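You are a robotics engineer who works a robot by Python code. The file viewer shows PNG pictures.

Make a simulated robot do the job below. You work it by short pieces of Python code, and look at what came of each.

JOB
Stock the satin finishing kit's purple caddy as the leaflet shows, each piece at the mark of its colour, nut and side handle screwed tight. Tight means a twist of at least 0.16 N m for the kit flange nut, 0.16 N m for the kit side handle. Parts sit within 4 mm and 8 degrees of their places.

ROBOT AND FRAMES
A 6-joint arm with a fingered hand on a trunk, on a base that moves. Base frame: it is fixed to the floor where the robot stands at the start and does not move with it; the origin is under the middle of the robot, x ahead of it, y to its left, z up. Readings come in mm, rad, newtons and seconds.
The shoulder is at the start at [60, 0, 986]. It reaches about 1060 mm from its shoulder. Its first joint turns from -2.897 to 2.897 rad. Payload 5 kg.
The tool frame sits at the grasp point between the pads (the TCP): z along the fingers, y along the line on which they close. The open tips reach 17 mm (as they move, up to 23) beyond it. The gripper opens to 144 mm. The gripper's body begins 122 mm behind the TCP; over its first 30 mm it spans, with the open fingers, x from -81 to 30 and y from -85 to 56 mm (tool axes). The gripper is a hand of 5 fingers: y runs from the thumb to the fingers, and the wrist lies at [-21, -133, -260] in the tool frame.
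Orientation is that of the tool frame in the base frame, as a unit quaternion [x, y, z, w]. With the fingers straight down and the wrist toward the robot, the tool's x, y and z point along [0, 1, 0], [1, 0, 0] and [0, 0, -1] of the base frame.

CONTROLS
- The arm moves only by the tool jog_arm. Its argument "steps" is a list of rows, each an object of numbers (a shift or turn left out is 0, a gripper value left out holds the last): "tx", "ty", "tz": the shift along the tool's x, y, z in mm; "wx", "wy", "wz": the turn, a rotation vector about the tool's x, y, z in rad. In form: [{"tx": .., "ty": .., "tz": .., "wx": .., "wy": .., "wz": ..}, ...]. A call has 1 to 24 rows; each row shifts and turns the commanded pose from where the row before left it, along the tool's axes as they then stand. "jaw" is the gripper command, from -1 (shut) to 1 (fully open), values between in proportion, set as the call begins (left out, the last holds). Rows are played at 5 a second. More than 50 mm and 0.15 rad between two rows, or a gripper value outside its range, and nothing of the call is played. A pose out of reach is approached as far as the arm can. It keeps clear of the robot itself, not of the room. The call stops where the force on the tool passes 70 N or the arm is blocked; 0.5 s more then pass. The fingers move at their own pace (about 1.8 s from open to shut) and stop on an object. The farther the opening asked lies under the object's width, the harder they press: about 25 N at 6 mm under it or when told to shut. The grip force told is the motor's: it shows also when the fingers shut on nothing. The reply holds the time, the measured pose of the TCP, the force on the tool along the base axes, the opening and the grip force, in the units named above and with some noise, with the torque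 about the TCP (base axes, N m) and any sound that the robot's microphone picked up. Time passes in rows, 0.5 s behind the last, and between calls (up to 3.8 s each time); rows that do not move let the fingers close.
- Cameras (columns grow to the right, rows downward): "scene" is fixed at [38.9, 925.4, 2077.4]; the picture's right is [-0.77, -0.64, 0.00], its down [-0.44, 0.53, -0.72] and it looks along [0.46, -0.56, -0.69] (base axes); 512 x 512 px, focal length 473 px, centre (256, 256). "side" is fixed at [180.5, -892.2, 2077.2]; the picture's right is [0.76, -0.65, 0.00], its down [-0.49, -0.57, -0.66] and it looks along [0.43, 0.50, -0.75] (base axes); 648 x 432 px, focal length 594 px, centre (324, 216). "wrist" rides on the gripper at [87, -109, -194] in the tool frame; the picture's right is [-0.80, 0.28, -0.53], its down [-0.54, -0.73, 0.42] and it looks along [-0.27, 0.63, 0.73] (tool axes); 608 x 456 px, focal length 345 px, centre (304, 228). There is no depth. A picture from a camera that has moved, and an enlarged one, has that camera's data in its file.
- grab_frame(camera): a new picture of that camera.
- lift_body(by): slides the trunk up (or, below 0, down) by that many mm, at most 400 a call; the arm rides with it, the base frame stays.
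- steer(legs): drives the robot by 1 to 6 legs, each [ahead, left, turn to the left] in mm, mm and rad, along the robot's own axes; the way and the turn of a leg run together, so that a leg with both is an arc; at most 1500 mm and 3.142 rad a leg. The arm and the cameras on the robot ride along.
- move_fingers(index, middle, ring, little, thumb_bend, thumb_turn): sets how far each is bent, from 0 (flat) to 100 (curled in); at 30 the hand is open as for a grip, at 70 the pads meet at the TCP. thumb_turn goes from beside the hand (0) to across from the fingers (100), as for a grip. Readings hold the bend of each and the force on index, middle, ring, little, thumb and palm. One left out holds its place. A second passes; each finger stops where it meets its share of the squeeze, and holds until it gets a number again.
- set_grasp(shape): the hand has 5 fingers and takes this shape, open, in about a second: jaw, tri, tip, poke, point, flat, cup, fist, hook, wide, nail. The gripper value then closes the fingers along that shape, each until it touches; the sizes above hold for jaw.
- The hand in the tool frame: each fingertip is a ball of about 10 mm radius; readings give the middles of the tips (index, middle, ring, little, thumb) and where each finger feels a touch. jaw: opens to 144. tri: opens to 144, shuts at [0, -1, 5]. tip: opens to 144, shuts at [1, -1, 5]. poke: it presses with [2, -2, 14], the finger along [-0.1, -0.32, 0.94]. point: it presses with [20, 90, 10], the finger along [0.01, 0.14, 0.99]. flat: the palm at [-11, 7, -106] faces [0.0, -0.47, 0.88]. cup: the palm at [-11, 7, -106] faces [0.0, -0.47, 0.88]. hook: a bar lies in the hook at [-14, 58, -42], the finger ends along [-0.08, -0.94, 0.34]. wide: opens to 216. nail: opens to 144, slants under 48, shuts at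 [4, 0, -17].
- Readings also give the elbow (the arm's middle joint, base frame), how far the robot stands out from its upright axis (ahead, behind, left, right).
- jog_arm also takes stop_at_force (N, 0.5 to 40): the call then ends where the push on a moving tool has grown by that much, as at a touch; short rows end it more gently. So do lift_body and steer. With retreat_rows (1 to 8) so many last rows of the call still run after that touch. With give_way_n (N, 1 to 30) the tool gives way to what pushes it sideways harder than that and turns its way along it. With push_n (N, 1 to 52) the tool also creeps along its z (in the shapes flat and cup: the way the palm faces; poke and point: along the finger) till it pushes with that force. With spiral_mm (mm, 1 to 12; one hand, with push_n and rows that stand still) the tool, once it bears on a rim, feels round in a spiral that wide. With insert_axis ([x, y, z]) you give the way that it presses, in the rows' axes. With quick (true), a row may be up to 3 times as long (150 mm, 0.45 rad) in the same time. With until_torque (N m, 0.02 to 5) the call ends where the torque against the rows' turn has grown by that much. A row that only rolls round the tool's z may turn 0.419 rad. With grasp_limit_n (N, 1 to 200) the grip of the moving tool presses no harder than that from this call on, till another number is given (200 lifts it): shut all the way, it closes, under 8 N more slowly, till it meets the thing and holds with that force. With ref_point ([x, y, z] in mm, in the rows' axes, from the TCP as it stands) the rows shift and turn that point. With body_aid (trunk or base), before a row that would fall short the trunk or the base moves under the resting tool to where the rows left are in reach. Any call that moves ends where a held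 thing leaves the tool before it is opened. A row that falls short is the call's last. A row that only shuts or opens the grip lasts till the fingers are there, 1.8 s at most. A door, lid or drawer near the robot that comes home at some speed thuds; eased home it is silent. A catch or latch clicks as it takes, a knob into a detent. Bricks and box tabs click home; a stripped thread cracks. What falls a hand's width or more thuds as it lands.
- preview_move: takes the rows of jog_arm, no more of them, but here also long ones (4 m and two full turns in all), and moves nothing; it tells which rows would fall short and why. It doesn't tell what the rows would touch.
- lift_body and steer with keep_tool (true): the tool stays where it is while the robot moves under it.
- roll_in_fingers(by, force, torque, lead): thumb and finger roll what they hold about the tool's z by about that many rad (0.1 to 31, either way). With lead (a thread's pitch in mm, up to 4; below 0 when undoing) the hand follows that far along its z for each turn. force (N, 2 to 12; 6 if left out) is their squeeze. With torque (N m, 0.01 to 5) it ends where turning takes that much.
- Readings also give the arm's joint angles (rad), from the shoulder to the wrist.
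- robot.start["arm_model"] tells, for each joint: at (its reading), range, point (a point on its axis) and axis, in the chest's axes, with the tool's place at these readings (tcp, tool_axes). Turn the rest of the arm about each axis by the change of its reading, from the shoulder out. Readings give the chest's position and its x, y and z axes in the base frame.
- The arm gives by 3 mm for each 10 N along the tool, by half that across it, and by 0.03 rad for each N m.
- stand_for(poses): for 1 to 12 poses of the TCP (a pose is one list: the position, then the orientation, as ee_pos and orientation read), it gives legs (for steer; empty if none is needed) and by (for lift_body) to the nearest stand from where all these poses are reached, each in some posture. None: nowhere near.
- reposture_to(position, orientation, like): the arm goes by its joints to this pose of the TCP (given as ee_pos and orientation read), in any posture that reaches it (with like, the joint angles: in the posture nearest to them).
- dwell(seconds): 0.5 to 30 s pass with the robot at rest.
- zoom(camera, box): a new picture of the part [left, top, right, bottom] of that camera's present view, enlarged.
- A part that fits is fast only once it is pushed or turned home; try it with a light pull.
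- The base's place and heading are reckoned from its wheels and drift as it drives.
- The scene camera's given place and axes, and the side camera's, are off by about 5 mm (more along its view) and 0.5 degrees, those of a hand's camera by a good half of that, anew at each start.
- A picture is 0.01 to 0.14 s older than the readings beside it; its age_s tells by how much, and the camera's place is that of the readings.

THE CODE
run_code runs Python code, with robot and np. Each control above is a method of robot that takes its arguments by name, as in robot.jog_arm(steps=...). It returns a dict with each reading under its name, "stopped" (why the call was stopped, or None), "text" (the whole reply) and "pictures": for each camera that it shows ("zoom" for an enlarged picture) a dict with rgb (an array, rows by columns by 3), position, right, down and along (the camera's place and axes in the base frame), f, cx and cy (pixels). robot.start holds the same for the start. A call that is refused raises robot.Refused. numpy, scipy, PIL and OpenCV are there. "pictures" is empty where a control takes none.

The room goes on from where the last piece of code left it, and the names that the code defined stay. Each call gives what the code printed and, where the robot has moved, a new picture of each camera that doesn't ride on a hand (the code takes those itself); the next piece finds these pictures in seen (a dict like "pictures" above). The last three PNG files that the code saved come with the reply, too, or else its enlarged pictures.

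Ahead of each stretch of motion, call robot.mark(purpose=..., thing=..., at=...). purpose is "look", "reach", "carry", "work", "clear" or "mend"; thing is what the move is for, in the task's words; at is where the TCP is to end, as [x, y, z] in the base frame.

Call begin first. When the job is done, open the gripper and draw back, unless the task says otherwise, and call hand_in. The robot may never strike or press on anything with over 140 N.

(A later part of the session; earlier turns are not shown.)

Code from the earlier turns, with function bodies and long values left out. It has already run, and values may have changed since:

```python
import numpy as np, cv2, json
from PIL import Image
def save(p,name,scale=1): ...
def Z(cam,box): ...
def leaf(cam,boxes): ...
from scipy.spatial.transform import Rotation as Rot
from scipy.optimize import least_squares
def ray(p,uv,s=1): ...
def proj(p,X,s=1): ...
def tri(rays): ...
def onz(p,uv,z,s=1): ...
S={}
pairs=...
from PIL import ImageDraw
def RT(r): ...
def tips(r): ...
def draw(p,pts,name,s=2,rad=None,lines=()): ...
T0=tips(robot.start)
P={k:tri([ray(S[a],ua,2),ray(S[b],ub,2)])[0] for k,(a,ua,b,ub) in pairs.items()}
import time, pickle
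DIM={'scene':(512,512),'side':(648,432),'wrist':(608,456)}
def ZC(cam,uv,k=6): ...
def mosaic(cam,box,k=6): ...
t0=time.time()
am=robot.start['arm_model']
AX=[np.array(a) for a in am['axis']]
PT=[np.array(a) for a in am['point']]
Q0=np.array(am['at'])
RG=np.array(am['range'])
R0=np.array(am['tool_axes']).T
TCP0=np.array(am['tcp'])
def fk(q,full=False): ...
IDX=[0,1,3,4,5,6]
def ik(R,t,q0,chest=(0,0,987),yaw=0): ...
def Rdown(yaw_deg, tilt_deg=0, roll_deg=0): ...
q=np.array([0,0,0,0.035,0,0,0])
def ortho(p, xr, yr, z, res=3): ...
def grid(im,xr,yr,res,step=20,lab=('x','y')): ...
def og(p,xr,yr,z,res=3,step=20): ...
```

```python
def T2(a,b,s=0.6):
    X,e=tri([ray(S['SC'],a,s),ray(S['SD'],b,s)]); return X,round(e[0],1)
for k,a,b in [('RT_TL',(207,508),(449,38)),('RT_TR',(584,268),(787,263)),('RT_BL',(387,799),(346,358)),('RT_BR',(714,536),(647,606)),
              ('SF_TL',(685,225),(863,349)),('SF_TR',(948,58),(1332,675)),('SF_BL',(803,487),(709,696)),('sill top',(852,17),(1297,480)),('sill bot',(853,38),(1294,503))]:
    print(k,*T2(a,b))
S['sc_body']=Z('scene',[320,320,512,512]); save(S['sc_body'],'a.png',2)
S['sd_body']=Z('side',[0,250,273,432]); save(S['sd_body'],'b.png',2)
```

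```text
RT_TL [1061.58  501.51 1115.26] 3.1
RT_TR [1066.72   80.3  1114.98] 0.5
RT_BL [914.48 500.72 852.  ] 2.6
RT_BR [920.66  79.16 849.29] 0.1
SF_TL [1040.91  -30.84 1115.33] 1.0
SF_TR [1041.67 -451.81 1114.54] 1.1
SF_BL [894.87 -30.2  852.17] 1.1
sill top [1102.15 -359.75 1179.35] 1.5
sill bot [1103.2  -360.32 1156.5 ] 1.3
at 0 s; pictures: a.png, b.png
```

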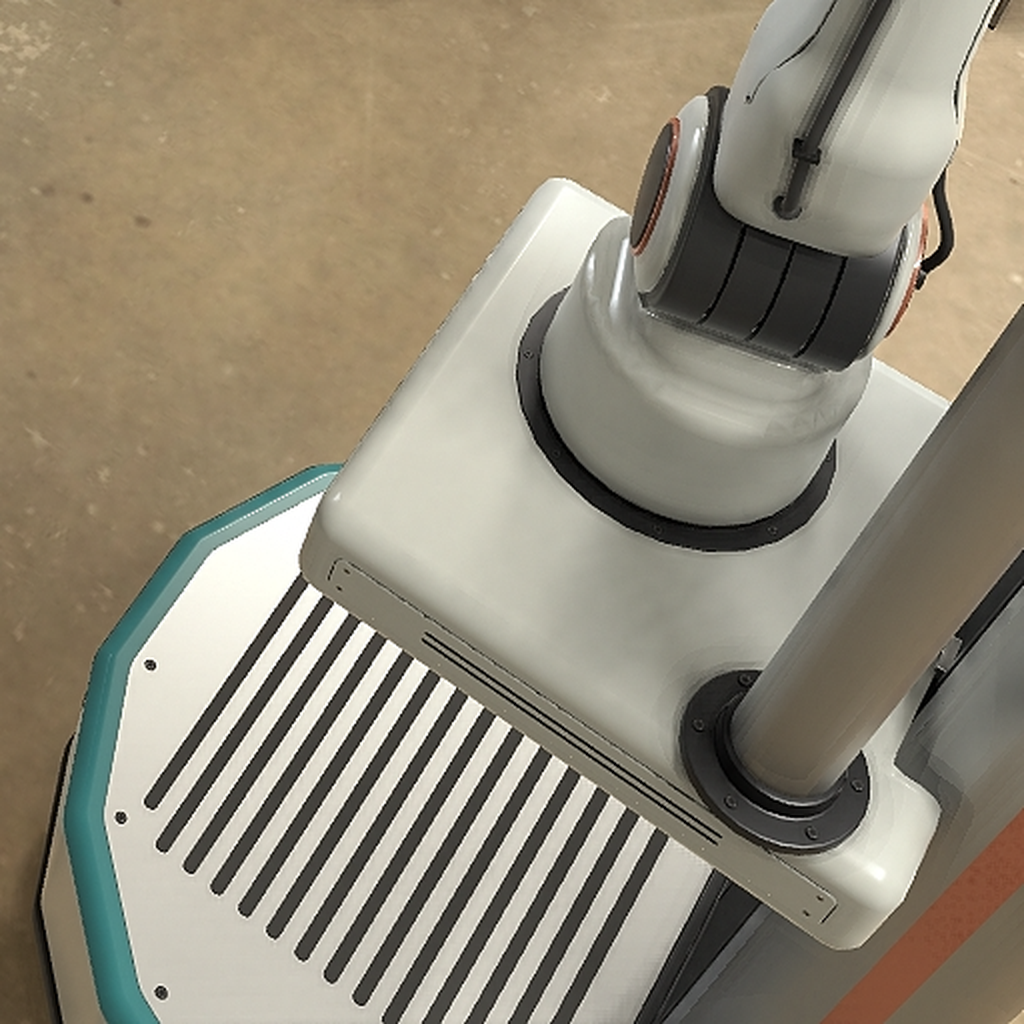

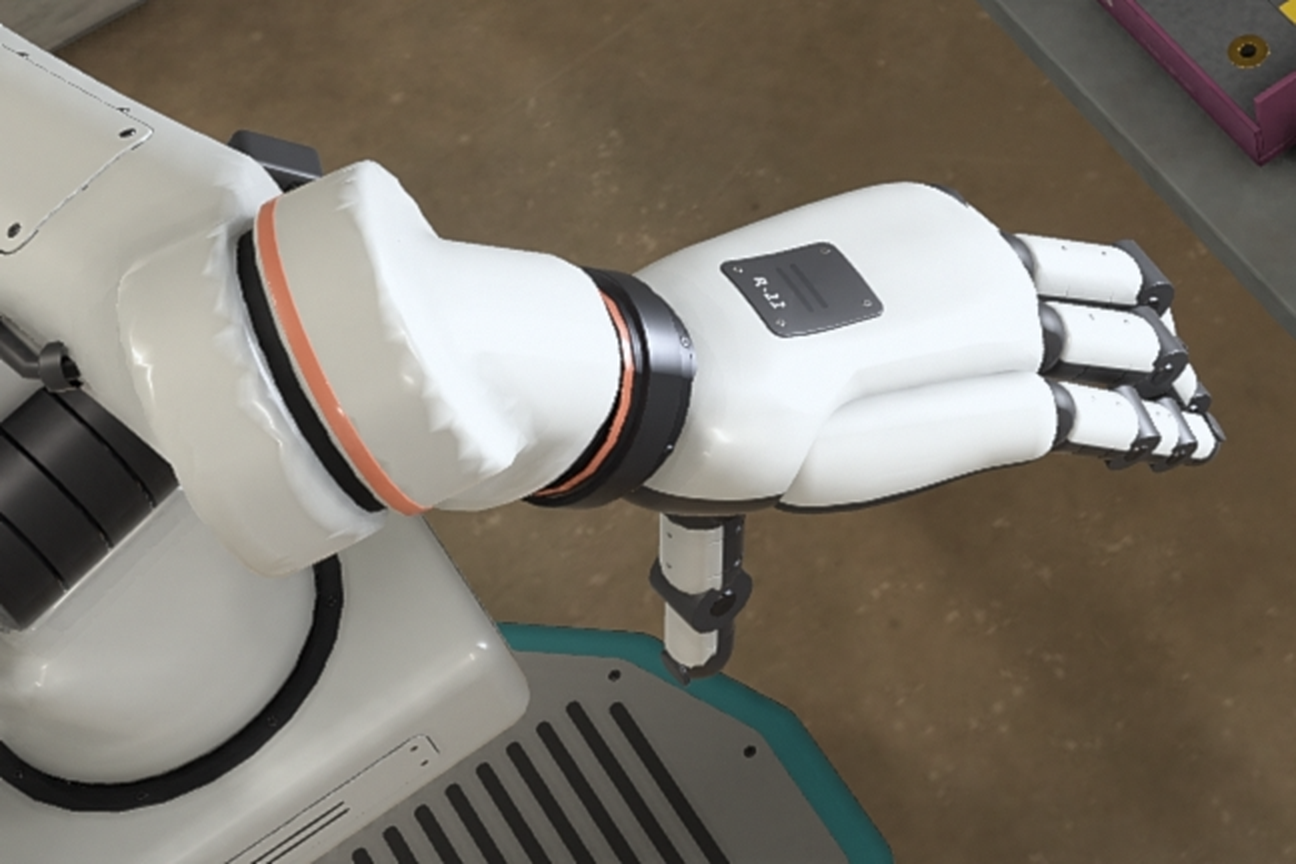

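```python
print('box FR',tri([ray(S['sc_body'],(556,190),2),ray(S['sd_body'],(487,648),2)]))
for uv in[(556,182),(322,505),(300,570),(865,900)]: print(uv,onz(S['sc_body'],uv,815,2))
print('mast',onz(S['sc_body'],(785,760),820,2))
# finger joints in the tool frame, with the fingertip as the anchor
p=S['sc_hand']; R,t=RT(robot.start)
def onplane(p,uv,P0,n,s=2):
    o,d=ray(p,uv,s); return o+d*((np.array(P0)-o)@n)/(d@n)
for nm,xs,pts,tip in[('index',9,[(205,697),(232,662),(297,592),(415,430)],0),('thumb',0,[(727,888),(718,820),(717,683),(735,465)],4)]:
    Q=[R.T@(onplane(p,uv,t+R[:,0]*xs,R[:,0])-t) for uv in pts]
    off=np.array(robot.start['fingertips'][tip])-Q[0]; print(nm,off,[q+off for q in Q])
def test(stand,zs,items):
    for nm,X,yaw in items:
        q,e=ik(Rdown(yaw),X,np.array([-np.arctan2(X[1]-stand[1],X[0]-stand[0]-60),0.6,0,1.5,0,1.0,-1.5]),chest=(stand[0],stand[1],zs))
        print(nm,np.round(q[IDX],2),round(e,1),'elbow',fk(q,True)[2][3]+np.array([stand[0],stand[1],zs]))
items=[('brown',(708,-212,940),-90),('grey',(708,-553,940),-90),('slot1',(788,228,940),-90),('slot7',(788,-112,940),-90),('wbar',(929,-580,910),-17),('wbar2',(929,-580,910),-107),('pocket',(702,160,910),-90),('pocket',(702,160,910),0)]
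test((320,-60),1100,items)
print(ik(R,t,Q0))
```

```text
box FR (array([ 185.51, -100.15,  787.13]), [np.float64(1.2653657520636281), np.float64(1.2653657520635797)])
(556, 182) [183.59 -83.3  815.  ]
(322, 505) [189.21 188.61 815.  ]
(300, 570) [180.08 228.53 815.  ]
(865, 900) [-109.92  202.8   815.  ]
mast [-54.18 165.46 820.  ]
index [ 0.1  -4.24 -4.49] [array([ 9.1, 81.4,  5. ]), array([  9.1 ,  76.6 , -10.65]), array([  9.1 ,  64.05, -42.56]), array([   9.1 ,   45.65, -108.39])]
thumb [ 0.   -3.91 -6.83] [array([  0. , -82.3,   2.7]), array([  0.  , -72.57, -18.25]), array([  0.  , -57.82, -61.62]), array([   0.  ,  -40.32, -129.88])]
brown [ 0.06 -0.16  2.49 -1.13  1.12  1.75] 0.0 elbow [ 364.1   -58.26 1455.76]
grey [ 0.87  0.27  1.99 -1.03  0.62  1.24] 0.0 elbow [ 465.4  -159.6  1430.87]
slot1 [-1.01  0.33  2.31 -1.21  0.99 -3.  ] 217.0 elbow [ 460.2   69.3 1422.2]
slot7 [-0.21  0.08  2.24 -1.08  1.3   1.84] 0.0 elbow [ 445.67  -45.56 1449.73]
wbar [ 0.88  0.76  1.31  0.44  0.71 -1.2 ] 0.0 elbow [ 553.18 -268.67 1330.19]
wbar2 [ 0.6   0.87  1.11 -1.06  1.25  1.25] 0.0 elbow [ 624.14 -225.74 1298.71]
pocket [-1.09  0.26  2.5  -1.11  0.99 -3.  ] 181.2 elbow [ 439.53   55.39 1431.8 ]
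pocket [-0.81 -0.15  2.57 -1.22  0.61  1.55] 10.4 elbow [ 370.44  -69.35 1455.85]
(array([ 1.28, -0.01,  0.  ,  1.4 ,  0.01,  1.88, -1.83]), np.float64(2.1928379628985814e-13))
at 0 s; pictures: none, as the robot has not moved
```

```python
from scipy.spatial.transform import Slerp
def chain(stand,zs,items,q=None):
    q=Q0.copy() if q is None else q
    Rc,tc=fk(q); tc=tc+np.array([stand[0],stand[1],zs])
    for nm,X,Rt in items:
        if np.isscalar(Rt): Rt=Rdown(Rt)
        sl=Slerp([0,1],Rot.from_matrix([Rc,Rt])); em=0
        for s in np.linspace(0,1,9)[1:]:
            q,e=ik(sl(s).as_matrix(),tc+(np.array(X)-tc)*s,q,chest=(stand[0],stand[1],zs)); em=max(em,e)
        Rc,tc=Rt,np.array(X,float)
        print(nm,np.round(q[IDX],2),round(e,1),round(em,1),'elbow',np.round(fk(q,True)[2][3]+np.array([stand[0],stand[1],zs])))
    return q
items=[('blue',(708,-320,1050),-90),('blue',(708,-320,945),-90),('slot1',(788,228,1050),-90),('slot1',(788,228,945),-90),('grey',(708,-553,945),-90),('slot7',(788,-112,945),-90),('wbar',(929,-580,910),-17),('pocket',(702,160,910),0),('wbar2',(929,-580,910),-107),('pocket',(702,160,910),-90),('greypt',(833,-580,905),-30),('hole',(702,-4,905),-90),('nut',(648,-35,900),-90),('nut',(648,-35,900),0),('handle',(648,-110,960),0)]
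chain((220,-100),987,items)
```

```text
blue [ 0.21 -0.1   1.84 -1.11  1.55  1.05] 0.0 0.0 elbow [ 285. -100. 1343.]
blue [ 0.21 -0.03  2.04 -1.08  1.3   1.32] 0.0 0.0 elbow [ 307. -105. 1342.]
slot1 [-0.76  0.7   0.78 -1.82  2.86  0.87] 6.1 6.1 elbow [ 467.   78. 1232.]
slot1 [-0.76  0.7   1.02 -1.35  2.36  1.41] 0.0 0.8 elbow [ 468.   79. 1231.]
grey [ 0.67  0.24  1.71 -0.94  1.02  0.99] 0.0 0.0 elbow [ 376. -175. 1321.]
slot7 [-0.24  0.2   1.77 -1.14  1.67  1.49] 0.0 0.0 elbow [ 384.  -73. 1326.]
wbar [ 0.73  0.8   0.95  0.1   0.96 -0.85] 0.0 0.0 elbow [ 490. -287. 1205.]
pocket [-0.69 -0.11  2.21 -0.89  0.74  0.98] 0.0 0.0 elbow [ 280.  -99. 1343.]
wbar2 [ 0.48  1.22  0.21 -1.25  1.91  0.73] 4.5 4.5 elbow [ 587. -259. 1071.]
pocket [-0.78  0.39  1.6  -1.11  2.    1.76] 0.0 0.0 elbow [ 401.   20. 1300.]
greypt [ 0.79  0.52  1.41  0.11  0.69 -0.63] 0.0 0.0 elbow [ 428. -249. 1274.]
hole [-0.52  0.13  1.95 -1.08  1.73  1.74] 0.0 0.0 elbow [ 354.  -57. 1333.]
nut [-0.52 -0.03  2.15 -1.07  1.68  1.78] 0.0 0.0 elbow [ 305.  -85. 1342.]
nut [-0.18 -0.52  2.57 -0.38  0.55  0.22] 1.6 1.6 elbow [ 140. -125. 1313.]
handle [ 0.14 -0.6   2.46 -0.06  0.74 -0.41] 0.0 0.0 elbow [ 114.  -77. 1301.]
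at 0 s; pictures: none, as the robot has not moved
```

```python
for st,zs in[((230,-30),1110),((230,-30),1170),((250,0),1140)]:
    print(st,zs); chain(st,zs,items)
```

```text
(230, -30) 1110
blue [ 0.38  0.01  2.03 -1.05  1.14  1.28] 0.0 0.0 elbow [ 331.  -46. 1463.]
blue [ 0.38  0.17  2.14 -1.15  0.92  1.59] 0.0 0.0 elbow [ 380.  -65. 1453.]
slot1 [-0.69  0.53  1.34 -1.2   2.1   1.59] 0.0 0.0 elbow [ 455.  106. 1395.]
slot1 [-0.69  0.63  1.46 -1.06  1.83  1.83] 0.0 0.0 elbow [ 476.  123. 1373.]
grey [ 0.78  0.48  1.7  -0.99  0.74  1.18] 0.0 0.0 elbow [ 430. -167. 1407.]
slot7 [-0.11  0.29  1.97 -1.1   1.28  1.75] 0.0 0.0 elbow [ 428.  -15. 1438.]
wbar [ 0.81  1.07  0.79  0.21  0.88 -0.99] 0.0 0.0 elbow [ 516. -268. 1247.]
pocket [-0.54 -0.01  2.47 -1.35  0.39  1.59] 0.0 0.0 elbow [ 321.  -10. 1464.]
wbar2 [ 0.57  1.38  0.21 -1.12  1.64  0.88] 9.3 9.3 elbow [ 590. -220. 1137.]
pocket [-0.69  0.41  1.9  -0.96  1.56  2.05] 0.0 0.0 elbow [ 427.   84. 1418.]
greypt [ 0.88  0.78  1.31  0.32  0.56 -0.85] 0.0 0.0 elbow [ 467. -242. 1334.]
hole [-0.39  0.23  2.18 -1.04  1.31  2.02] 0.0 0.0 elbow [ 401.   16. 1445.]
nut [-0.36  0.1   2.37 -1.05  1.24  2.07] 0.0 0.0 elbow [ 360.   -3. 1458.]
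nut [ 0.12 -0.14  2.57  0.36  0.23 -0.58] 47.0 49.3 elbow [ 281.  -28. 1466.]
handle [ 0.43 -0.31  2.57  0.55  0.48 -1.11] 19.2 44.8 elbow [ 225.    0. 1459.]
(230, -30) 1170
blue [ 0.38  0.09  2.1  -1.09  1.01  1.45] 0.0 0.0 elbow [ 356.  -56. 1519.]
blue [ 0.38  0.29  2.17 -1.25  0.82  1.8 ] 0.0 0.0 elbow [ 418.  -80. 1499.]
slot1 [-0.69  0.58  1.42 -1.11  1.93  1.73] 0.0 0.0 elbow [ 465.  114. 1445.]
slot1 [-0.69  0.71  1.48 -1.01  1.7   1.94] 0.0 0.0 elbow [ 491.  136. 1413.]
grey [ 0.78  0.57  1.73 -1.1   0.65  1.36] 0.0 0.0 elbow [ 449. -186. 1447.]
slot7 [-0.11  0.4   2.   -1.11  1.17  1.89] 0.0 0.0 elbow [ 462.  -11. 1481.]
wbar [ 0.81  1.14  0.81  0.29  0.79 -1.02] 0.0 0.0 elbow [ 522. -274. 1283.]
pocket [-0.31  0.14  2.45  2.86  0.01 -2.61] 63.2 63.2 elbow [ 373.   -3. 1515.]
wbar2 [ 0.56  1.32  0.47  2.86 -1.42 -1.23] 13.7 13.7 elbow [ 588. -217. 1219.]
pocket [-0.7   0.48  2.03  2.86 -1.27 -0.12] 37.4 37.4 elbow [ 442.   98. 1466.]
greypt [ 0.88  0.87  1.32  0.45  0.46 -0.94] 0.0 0.0 elbow [ 478. -256. 1370.]
hole [-0.39  0.37  2.19 -1.05  1.17  2.17] 0.0 0.0 elbow [ 441.   32. 1486.]
nut [-0.36  0.26  2.38 -1.07  1.09  2.25] 0.0 0.0 elbow [ 411.   17. 1502.]
nut [ 0.13  0.09  2.57 -1.12 -0.11  1.06] 52.6 55.1 elbow [ 361.  -38. 1519.]
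handle [ 0.43 -0.11  2.57 -2.03 -0.35  1.86] 32.6 51.4 elbow [ 291.  -30. 1526.]
(250, 0) 1140
blue [ 0.46  0.03  2.09 -1.06  1.01  1.32] 0.0 0.0 elbow [ 356.  -22. 1492.]
blue [ 0.46  0.21  2.18 -1.21  0.81  1.67] 0.0 0.0 elbow [ 410.  -49. 1478.]
slot1 [-0.67  0.46  1.53 -1.12  1.94  1.71] 0.0 0.0 elbow [ 460.  119. 1441.]
slot1 [-0.67  0.58  1.62 -1.01  1.68  1.93] 0.0 0.0 elbow [ 488.  141. 1414.]
grey [ 0.84  0.54  1.69 -1.01  0.66  1.2 ] 0.0 0.0 elbow [ 454. -159. 1424.]
slot7 [-0.05  0.29  2.06 -1.12  1.17  1.82] 0.0 0.0 elbow [ 449.    7. 1468.]
wbar [ 0.86  1.14  0.72  0.24  0.9  -1.06] 0.0 0.0 elbow [ 531. -255. 1251.]
pocket [-0.49  0.    2.57  1.63 -0.33 -1.06] 1.6 24.8 elbow [ 345.   19. 1494.]
wbar2 [ 0.61  1.27  0.5   2.86 -1.41 -1.28] 15.4 15.4 elbow [ 597. -199. 1207.]
pocket [-0.67  0.35  2.13  2.86 -1.29 -0.15] 37.0 37.0 elbow [ 435.  100. 1458.]
greypt [ 0.81  0.76  1.49  2.86 -0.19 -3.  ] 78.1 78.1 elbow [ 497. -195. 1371.]
hole [-0.33  0.24  2.28  2.73 -1.18 -0.39] 0.0 40.8 elbow [ 424.   40. 1475.]
nut [-0.3   0.12  2.46  2.66 -1.11 -0.37] 0.0 0.0 elbow [ 387.   24. 1487.]
nut [ 0.1  -0.02  2.57  2.86 -0.1  -2.91] 70.3 70.3 elbow [ 342.   -3. 1495.]
handle [ 0.23 -0.19  2.57  2.86 -0.24 -2.95] 79.7 79.7 elbow [ 283.    7. 1495.]
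at 0 s; pictures: none, as the robot has not moved
```

```python
LOG=[]
def show(r,keys=('t','ee_pos','force','moment','grip_width','finger_force','finger forces')):
    R,t=RT(r); 
    yaw=np.degrees(np.arctan2(R[1,1],R[0,1])); tilt=np.degrees(np.arccos(-R[2,2]))
    print(' | '.join(f"{k} {r.get(k)}" for k in keys),f'| yaw {yaw:.1f} tilt {tilt:.1f}','| STOP:',r['stopped'])
    extra=[l for l in r['text'].split('\n') if not any(l.startswith(k+':') for k in ('t','ee_pos','orientation','force','moment','grip_width','finger_force','shape','bend','finger forces','fingertips','joint angles','elbow','trunk travel left (down, up)','robot x, y, heading','stands out','chest position','chest axes'))]
    if extra: print('   ',' / '.join(extra))
def call(name,**kw):
    global last
    r=getattr(robot,name)(**kw); last=r; LOG.append((name,kw,{k:v for k,v in r.items() if k!='pictures'})); show(r); return r
last=robot.start
robot.mark(purpose='reach',thing='blue flap disc',at=[703,-316,945])
r=call('steer',legs=[[210,-40,0]])
r=call('lift_body',by=80)
print(r['text'])
```

```text
code15:4: RuntimeWarning: invalid value encountered in arccos
  yaw=np.degrees(np.arctan2(R[1,1],R[0,1])); tilt=np.degrees(np.arccos(-R[2,2]))
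t 1.7 | ee_pos [524.0, -430.9, 1196.3] | force [-0.2, 0.1, 1.0] | moment [-0.01, -0.04, 0.01] | grip_width 144.0 | finger_force 0.1 | finger forces [0.0, 0.1, 0.1, 0.0, 0.0, 0.0] | yaw 0.0 tilt nan | STOP: None
t 3.2 | ee_pos [525.3, -431.3, 1276.1] | force [0.8, -0.4, -0.5] | moment [0.01, 0.01, -0.01] | grip_width 144.0 | finger_force 0.0 | finger forces [0.0, 0.0, 0.0, 0.0, 0.1, 0.0] | yaw 0.0 tilt nan | STOP: None
t: 3.2
ee_pos: [525.3, -431.3, 1276.1]
orientation: [0.707, 0.707, 0.0, 0.0]
force: [0.8, -0.4, -0.5]
moment: [0.01, 0.01, -0.01]
grip_width: 144.0
finger_force: 0.0
shape: jaw
bend: [30.0, 30.0, 30.0, 30.0, 30.0, 97.0]
finger forces: [0.0, 0.0, 0.0, 0.0, 0.1, 0.0]
fingertips: [[9.1, 81.4, 5.0], [-15.7, 81.7, 6.5], [-38.6, 82.8, 0.4], [-60.5, 80.1, -25.5], [0.0, -82.3, 2.7]]
joint angles: [1.283, -0.016, 0.0, 1.396, 0.01, 1.888, -1.833]
elbow: [279.9, -70.6, 1418.1]
trunk travel left (down, up): [-475.0, 115.0]
robot x, y, heading: [207.0, -40.8, 0.003]
stands out: [423.0, 319.0, 319.0, 479.0]
chest position: [210.7, -42.0, 1065.5]
chest axes: [[1.0, -0.0001, 0.0], [0.0001, 1.0, 0.0006], [0.0, -0.0006, 1.0]]
at 3 s; pictures: scene, side
```

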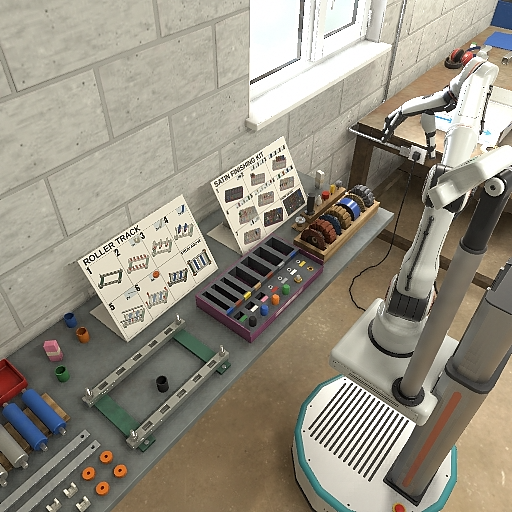

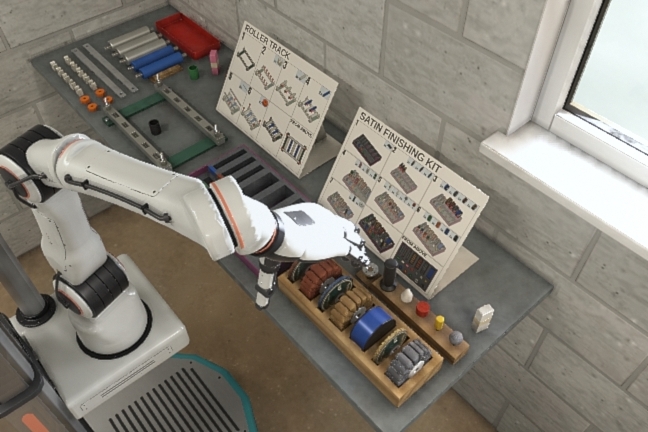

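```python
for i in range(4):
    r=robot.grab_frame(camera='wrist'); p=r['pictures']['wrist']
    print(list(r.keys()) if i==0 else '', r.get('ee_pos'),p['position'].tolist(),p['right'].tolist(),p['along'].tolist(),p['age_s'])
print(r['text'])
print({k:v for k,v in Z('wrist',[0,0,304,228]).items() if k!='rgb'})
save(p,'a.png',2)
```

```text
['stopped', 'text', 'taken', 'pictures'] None [418.7, -344.1, 1468.8] [0.2853, -0.7954, 0.5347] [0.6273, -0.2669, -0.7317] 0.05
 None [418.7, -344.1, 1468.8] [0.2853, -0.7954, 0.5347] [0.6273, -0.2669, -0.7317] 0.05
 None [418.7, -344.1, 1468.8] [0.2853, -0.7954, 0.5347] [0.6273, -0.2669, -0.7317] 0.05
 None [418.7, -344.1, 1468.8] [0.2853, -0.7954, 0.5347] [0.6273, -0.2669, -0.7317] 0.05
taken
{'position': array([ 418.7, -344.1, 1468.8]), 'right': array([ 0.29, -0.8 ,  0.53]), 'down': array([-0.72, -0.54, -0.42]), 'along': array([ 0.63, -0.27, -0.73]), 'f': 689.7, 'cx': 608.0, 'cy': 456.0, 'age_s': 0.05}
at 3 s; pictures: a.png
```

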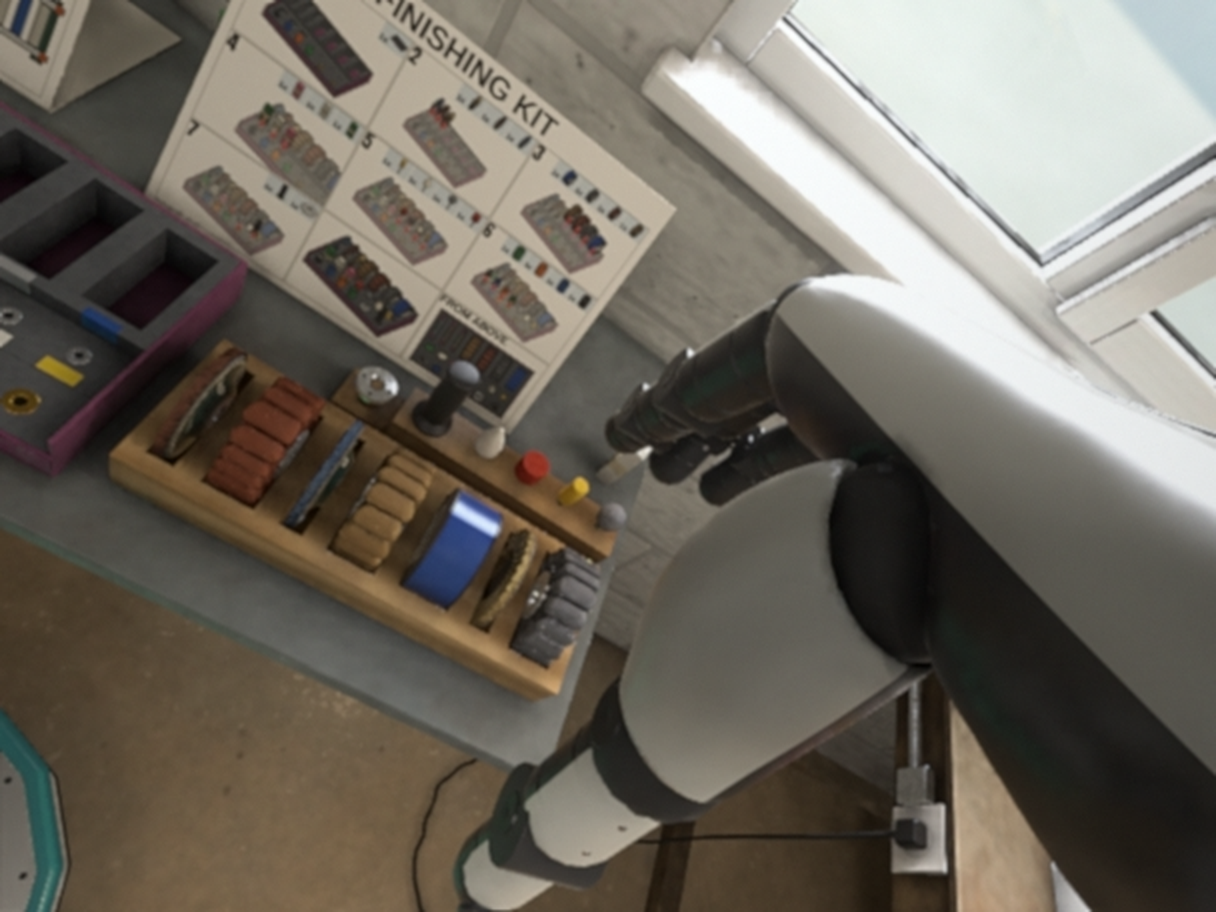

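```python
WS=[]  # wrist shots
def wshot(box=(0,0,608,456),k=2,tag=''):
    p=mosaic('wrist',list(box),k); p['r']={k_:v for k_,v in last.items() if k_!='pictures'}; p['tag']=tag; p['cam']='wrist'; WS.append(p); return p
p=wshot((0,0,400,400),3,'A0')
FS=[]
def fshot(X=None,tag='',k=6):
    X=tips(last)[[0,4]].mean(0) if X is None else X
    out=[]
    for cam,b in(('scene','sc'),('side','sd')):
        p=ZC(cam,proj(S[b],X),k); p['r']={k_:v for k_,v in last.items() if k_!='pictures'}; p['tag']=tag; out.append(p)
    FS.append(out); return out
a,b=fshot(tag='A0',k=4)
draw(a,tips(last),'a.png',2,10); draw(b,tips(last),'b.png',2,10)
def path_rows(R0_,t0_,vias,vmax=42,wmax=0.135,blend=40,ease=2.5,nmin=1):
    # polyline through vias [(pos,R)], corners rounded, eased speed
    Ps=[np.array(t0_,float)]+[np.array(v[0],float) for v in vias]; Rs=[R0_]+[v[1] for v in vias]
    seg=[max(np.linalg.norm(Ps[i+1]-Ps[i]),Rot.from_matrix(Rs[i].T@Rs[i+1]).magnitude()*vmax/wmax,1e-3) for i in range(len(vias))]
    s=np.r_[0,np.cumsum(seg)]; N=max(int(s[-1]),20); ss=np.linspace(0,s[-1],N+1)
    Pd=np.stack([np.interp(ss,s,np.array(Ps)[:,i]) for i in range(3)],1)
    Qd=Slerp(s,Rot.from_matrix(Rs))(ss).as_quat()
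    for i in range(1,len(Qd)):
        if Qd[i]@Qd[i-1]<0: Qd[i]*=-1
    if len(vias)>1 and blend>0:
        h=int(blend/(ss[1])); P2=Pd.copy();Q2=Qd.copy()
        for i in range(N+1):
            w=min(h,i,N-i); P2[i]=Pd[i-w:i+w+1].mean(0); Q2[i]=Qd[i-w:i+w+1].mean(0)
        Pd,Qd=P2,Q2
    Rd=Rot.from_quat(Qd)
    d=np.maximum(np.linalg.norm(np.diff(Pd,axis=0),axis=1),(Rd[:-1].inv()*Rd[1:]).magnitude()*vmax/wmax); u=np.r_[0,np.cumsum(d)]
    n=nmin
    while True:
        i=np.arange(n); w=np.minimum(1,np.minimum((i+0.8)/ease,(n-i-0.2)/ease)) if ease else np.ones(n)
        if w.max()*u[-1]/w.sum()<=vmax: break
        n+=1
    ut=np.r_[0,np.cumsum(w)]/w.sum()*u[-1]
    idx=np.interp(ut,u+np.arange(N+1)*1e-9,np.arange(N+1)); idx[-1]=N; idx[0]=0
    Pk=np.stack([np.interp(idx,np.arange(N+1),Pd[:,i]) for i in range(3)],1); Rk=Slerp(np.arange(N+1),Rd)(idx)
    rows=[]
    for i in range(n):
        Ri=Rk[i].as_matrix(); tt=Ri.T@(Pk[i+1]-Pk[i]); ww=(Rk[i].inv()*Rk[i+1]).as_rotvec()
        rows.append(dict(zip(('tx','ty','tz','wx','wy','wz'),[float(round(x,3)) for x in tt]+[float(round(x,5)) for x in ww])))
    return rows,Pk,Rk
def jawv(w): return float(np.clip(w/72-1,-1,1))
CMD=[Rdown(0),np.array([525.,-431.,1276.3])]
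def sync(r=None):
    R,t=RT(r or last); CMD[0]=R; CMD[1]=t
def go(vias,w=None,vmax=42,blend=40,ease=2.5,nmin=1,hold=0,dry=False,wmax=0.135,**kw):
    vias=[(v[0],Rdown(v[1]) if np.isscalar(v[1]) else (CMD[0] if v[1] is None else v[1])) for v in vias]
    rows,Pk,Rk=path_rows(CMD[0],CMD[1],vias,vmax,wmax,blend,ease,nmin)
    rows=rows+[{'tx':0}]*hold
    if dry:
        print(len(rows),'rows;',robot.preview_move(steps=rows[:24])['text']); return rows,Pk,Rk
    if w is not None: kw['jaw']=jawv(w)
    for i in range(0,len(rows),24):
        r=call('jog_arm',steps=rows[i:i+24],**kw)
        if r['stopped']: sync(r); return r
    if any(k in kw for k in('push_n','give_way_n','spiral_mm')): sync(r)
    else:
        CMD[0]=vias[-1][1]; CMD[1]=np.array(vias[-1][0],float)
        R,t=RT(r); print('    meas-cmd',t-CMD[1],np.degrees(Rot.from_matrix(R@CMD[0].T).as_rotvec()))
    return r
_=go([((690,-320,1060),-90)],dry=True)
```

```text
14 rows; every row is in reach
fingertips at the last pose, as now bent (base frame): [[698.0, -401.0, 1056.0], [673.0, -402.0, 1055.0], [650.0, -403.0, 1061.0], [629.0, -400.0, 1087.0], [689.0, -237.0, 1058.0]]
at 3 s; pictures: scene, side, a.png, b.png
```

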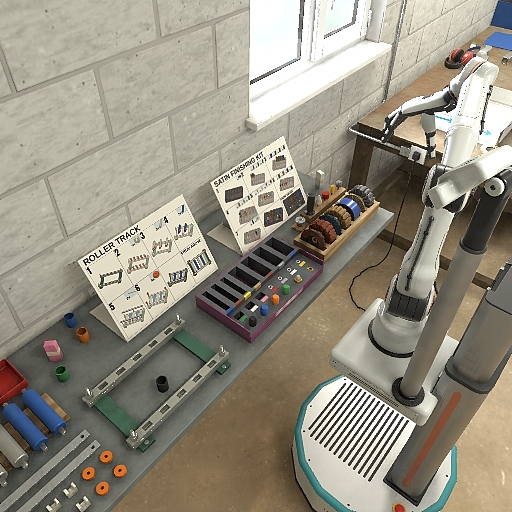

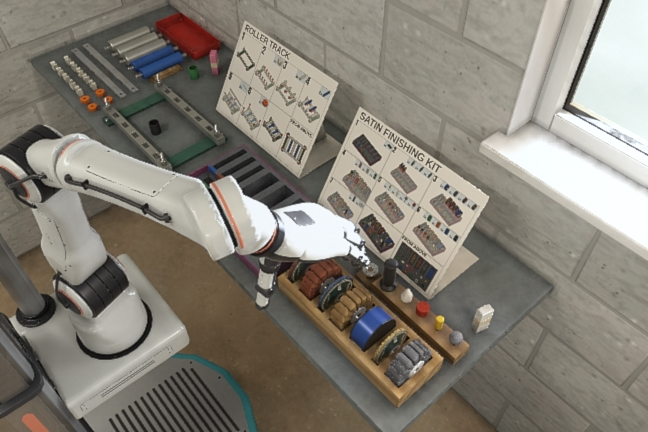

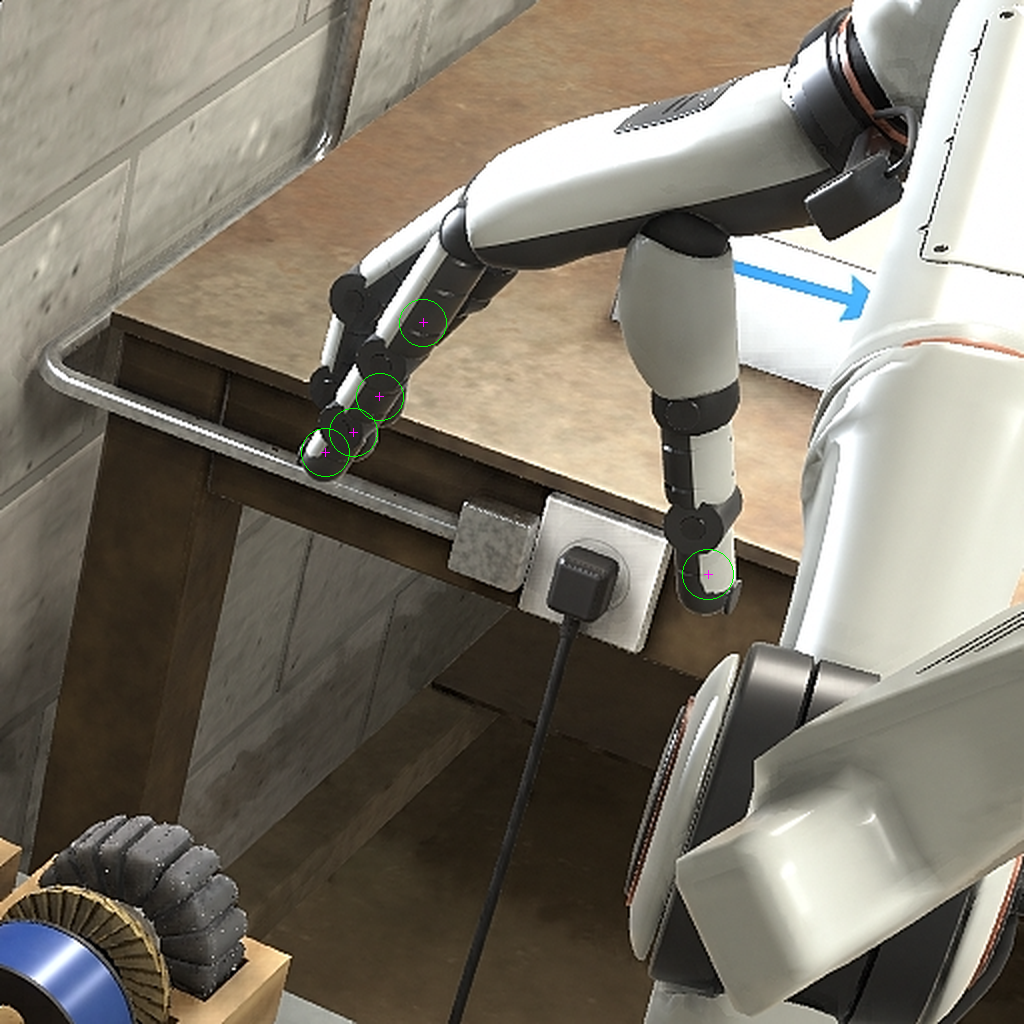

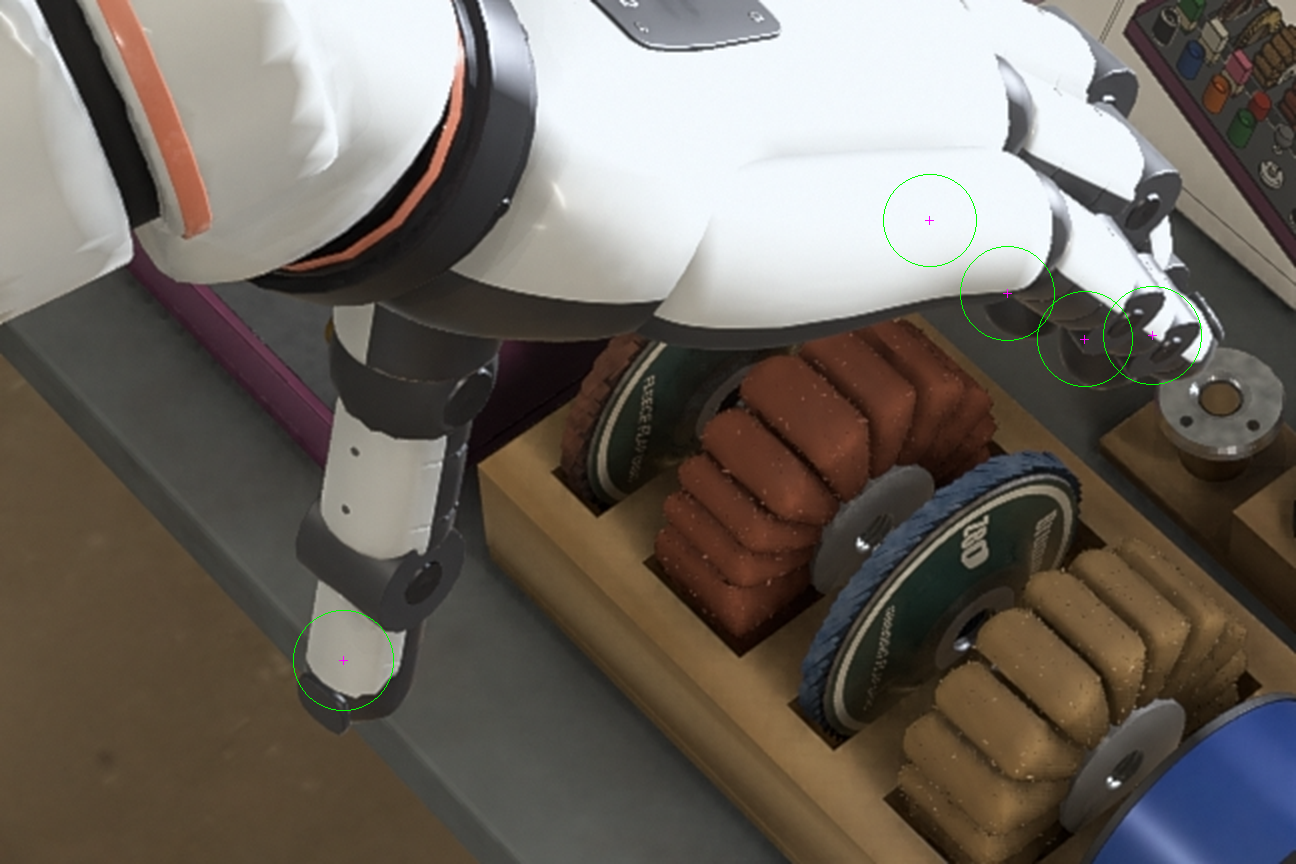

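```python
robot.mark(purpose='reach',thing='blue flap disc',at=[703,-316,945])
r=call('set_grasp',shape='tri'); print(r['fingertips'],r['bend'])
r=go([((625,-368,1135),-50)],w=26); print(r['fingertips'],r['bend'])
p=wshot((0,0,400,400),3,'A1'); save(p,'a.png')
a,b=fshot(tag='A1',k=5)
draw(a,tips(last),'b.png',2,10); draw(b,tips(last),'c.png',2,10)
```

```text
t 4.1 | ee_pos [525.3, -431.4, 1277.2] | force [0.0, -1.1, 0.0] | moment [0.0, 0.01, 0.01] | grip_width 142.2 | finger_force 0.0 | finger forces [0.0, 0.0, 0.1, 0.0, 0.0, 0.0] | yaw -0.1 tilt nan | STOP: None
[[12.4, 80.9, 4.8], [-12.6, 82.4, 5.5], [-35.6, -10.5, -74.1], [-52.7, -12.3, -82.0], [0.0, -82.3, 2.7]] [31.0, 30.0, 93.0, 93.0, 31.0, 97.0]
t 6.4 | ee_pos [625.3, -369.7, 1136.3] | force [-0.5, -0.3, -0.3] | moment [-0.01, -0.01, 0.01] | grip_width 27.7 | finger_force 0.0 | finger forces [0.0, 0.0, 0.1, 0.0, 0.0, 0.1] | yaw -50.1 tilt 0.3 | STOP: None
    joints allow a turn about the tool's z of: [2.269, -2.094]
    meas-cmd [ 0.3 -1.7  1.3] [ 0.12 -0.32 -0.12]
[[12.5, 21.5, 4.6], [-13.3, 21.6, 5.3], [-34.8, -10.0, -79.0], [-51.5, -11.0, -87.4], [0.8, -24.1, 3.3]] [64.0, 64.0, 95.0, 96.0, 62.0, 100.0]
at 6 s; pictures: scene, side, a.png, b.png, c.png
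```

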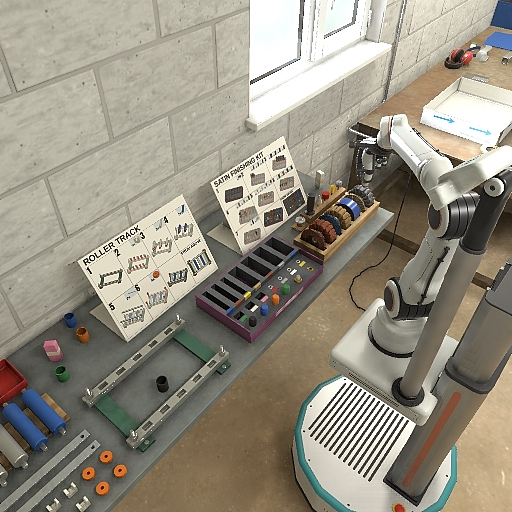

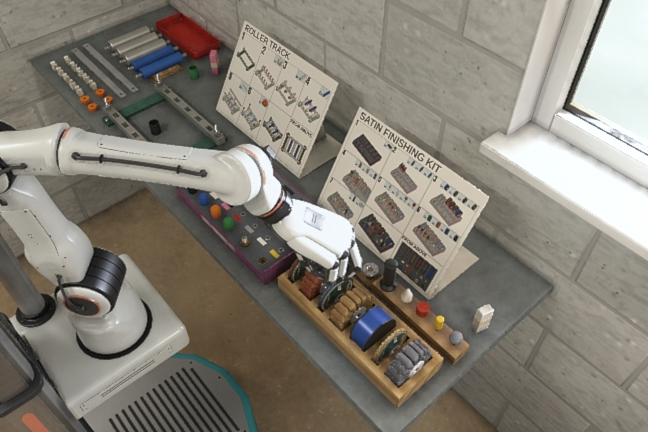

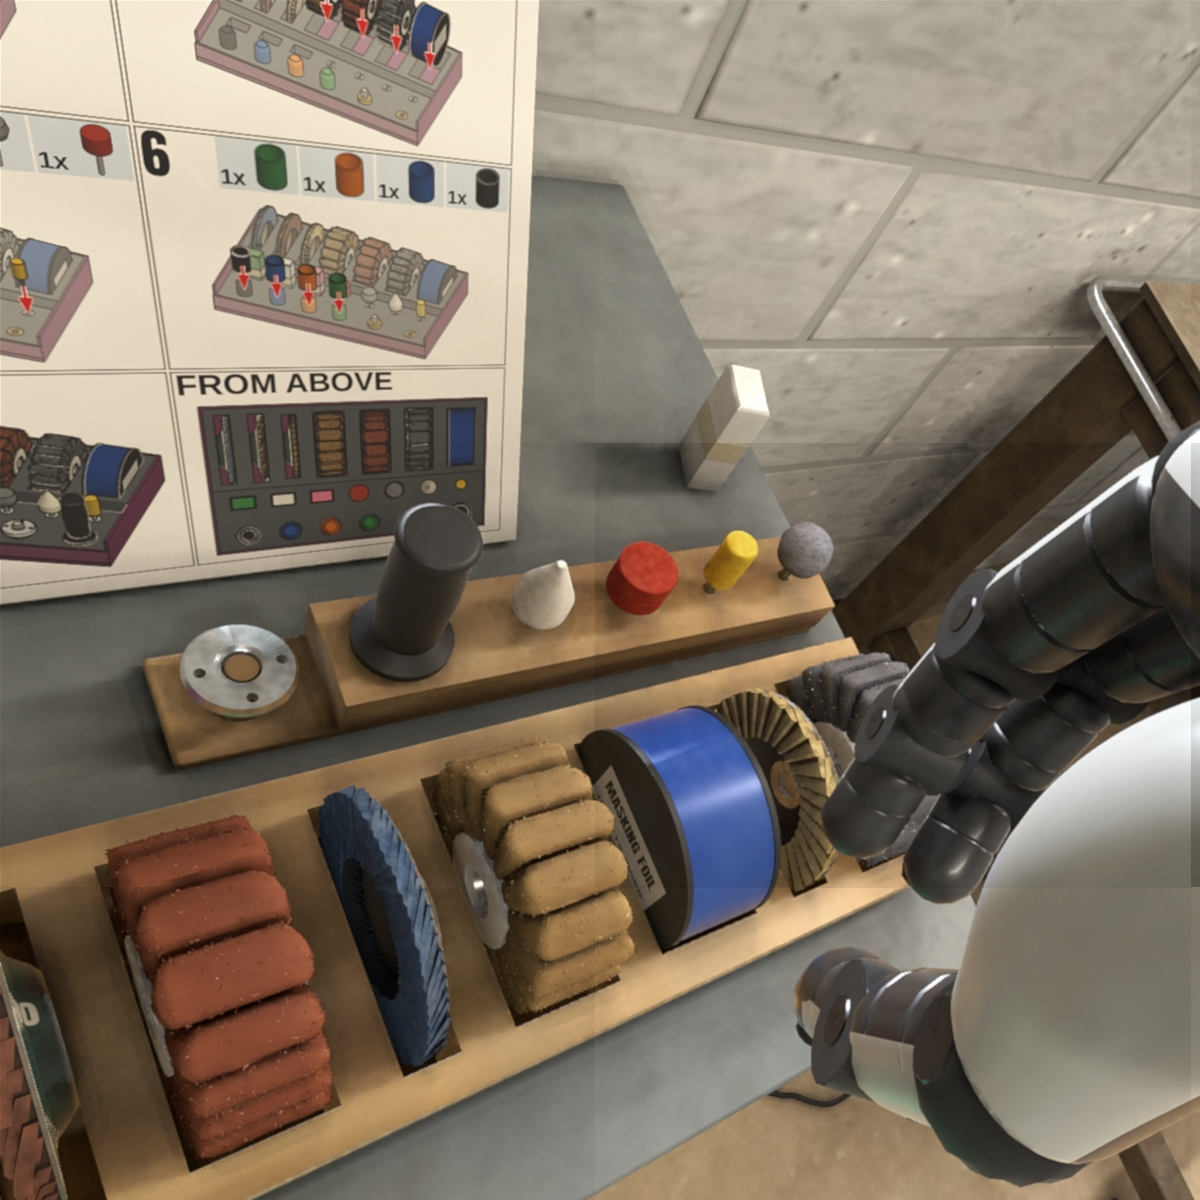

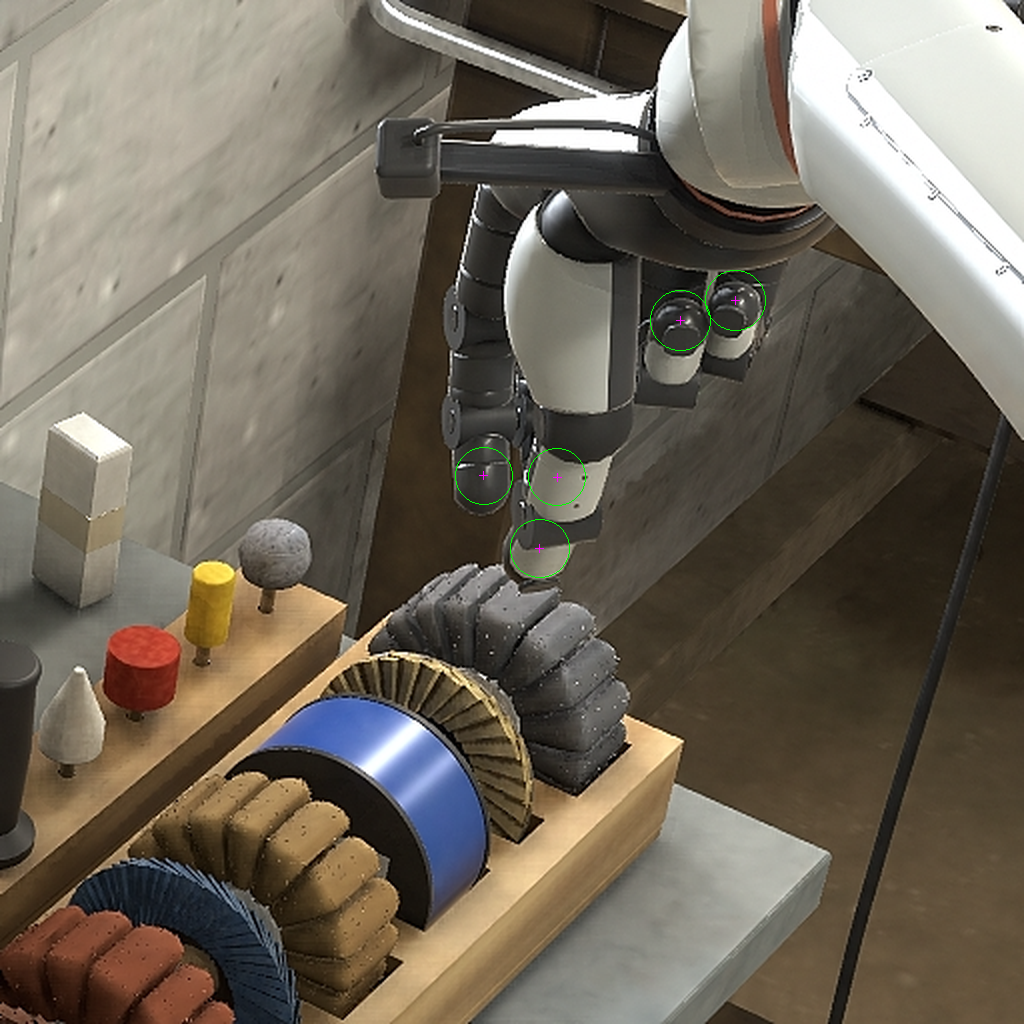

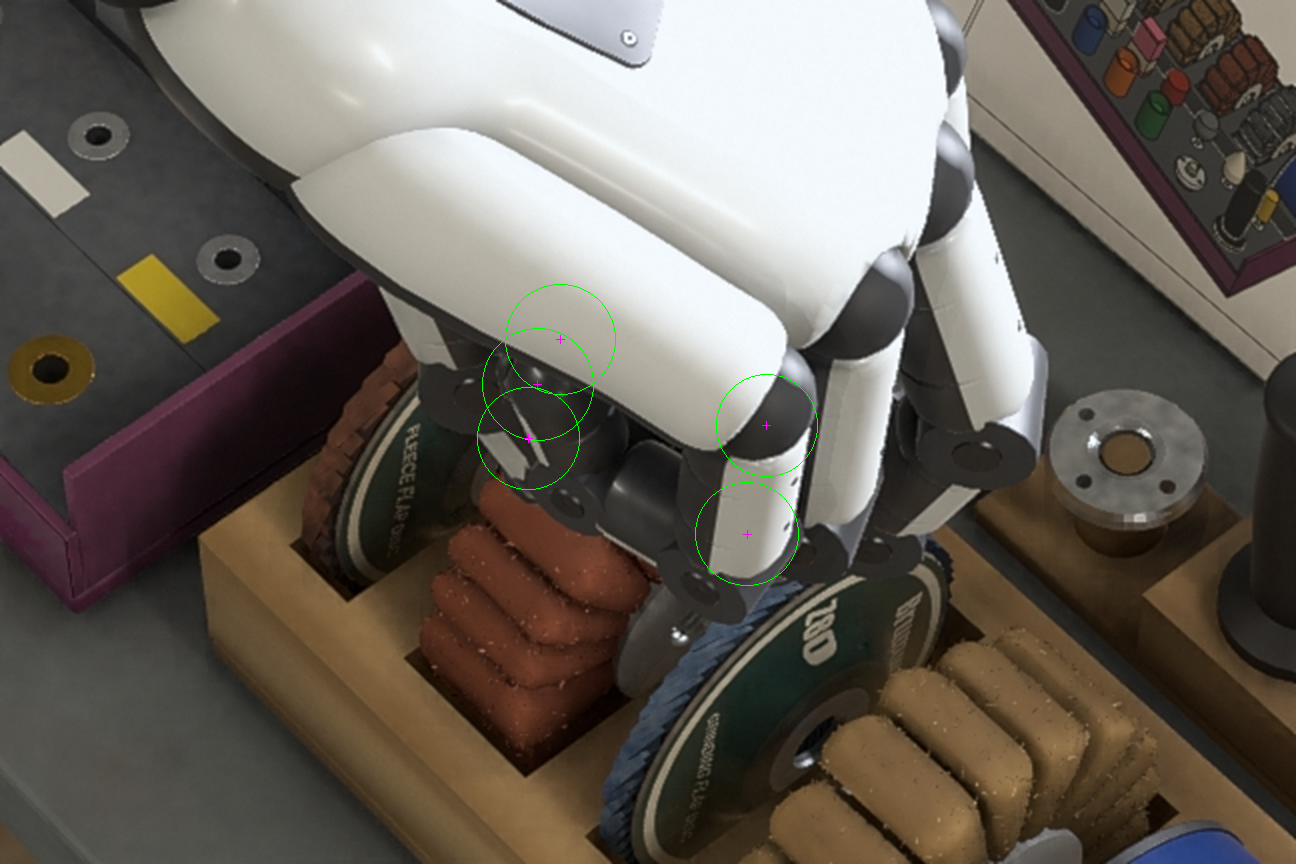

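```python
save(ZC('wrist',(115,155),6),'a.png',2)
save(ZC('wrist',(45,165),6),'b.png',2)
save(ZC('wrist',(115,40),4),'c.png',2)
```

```text
at 6 s; pictures: a.png, b.png, c.png
```

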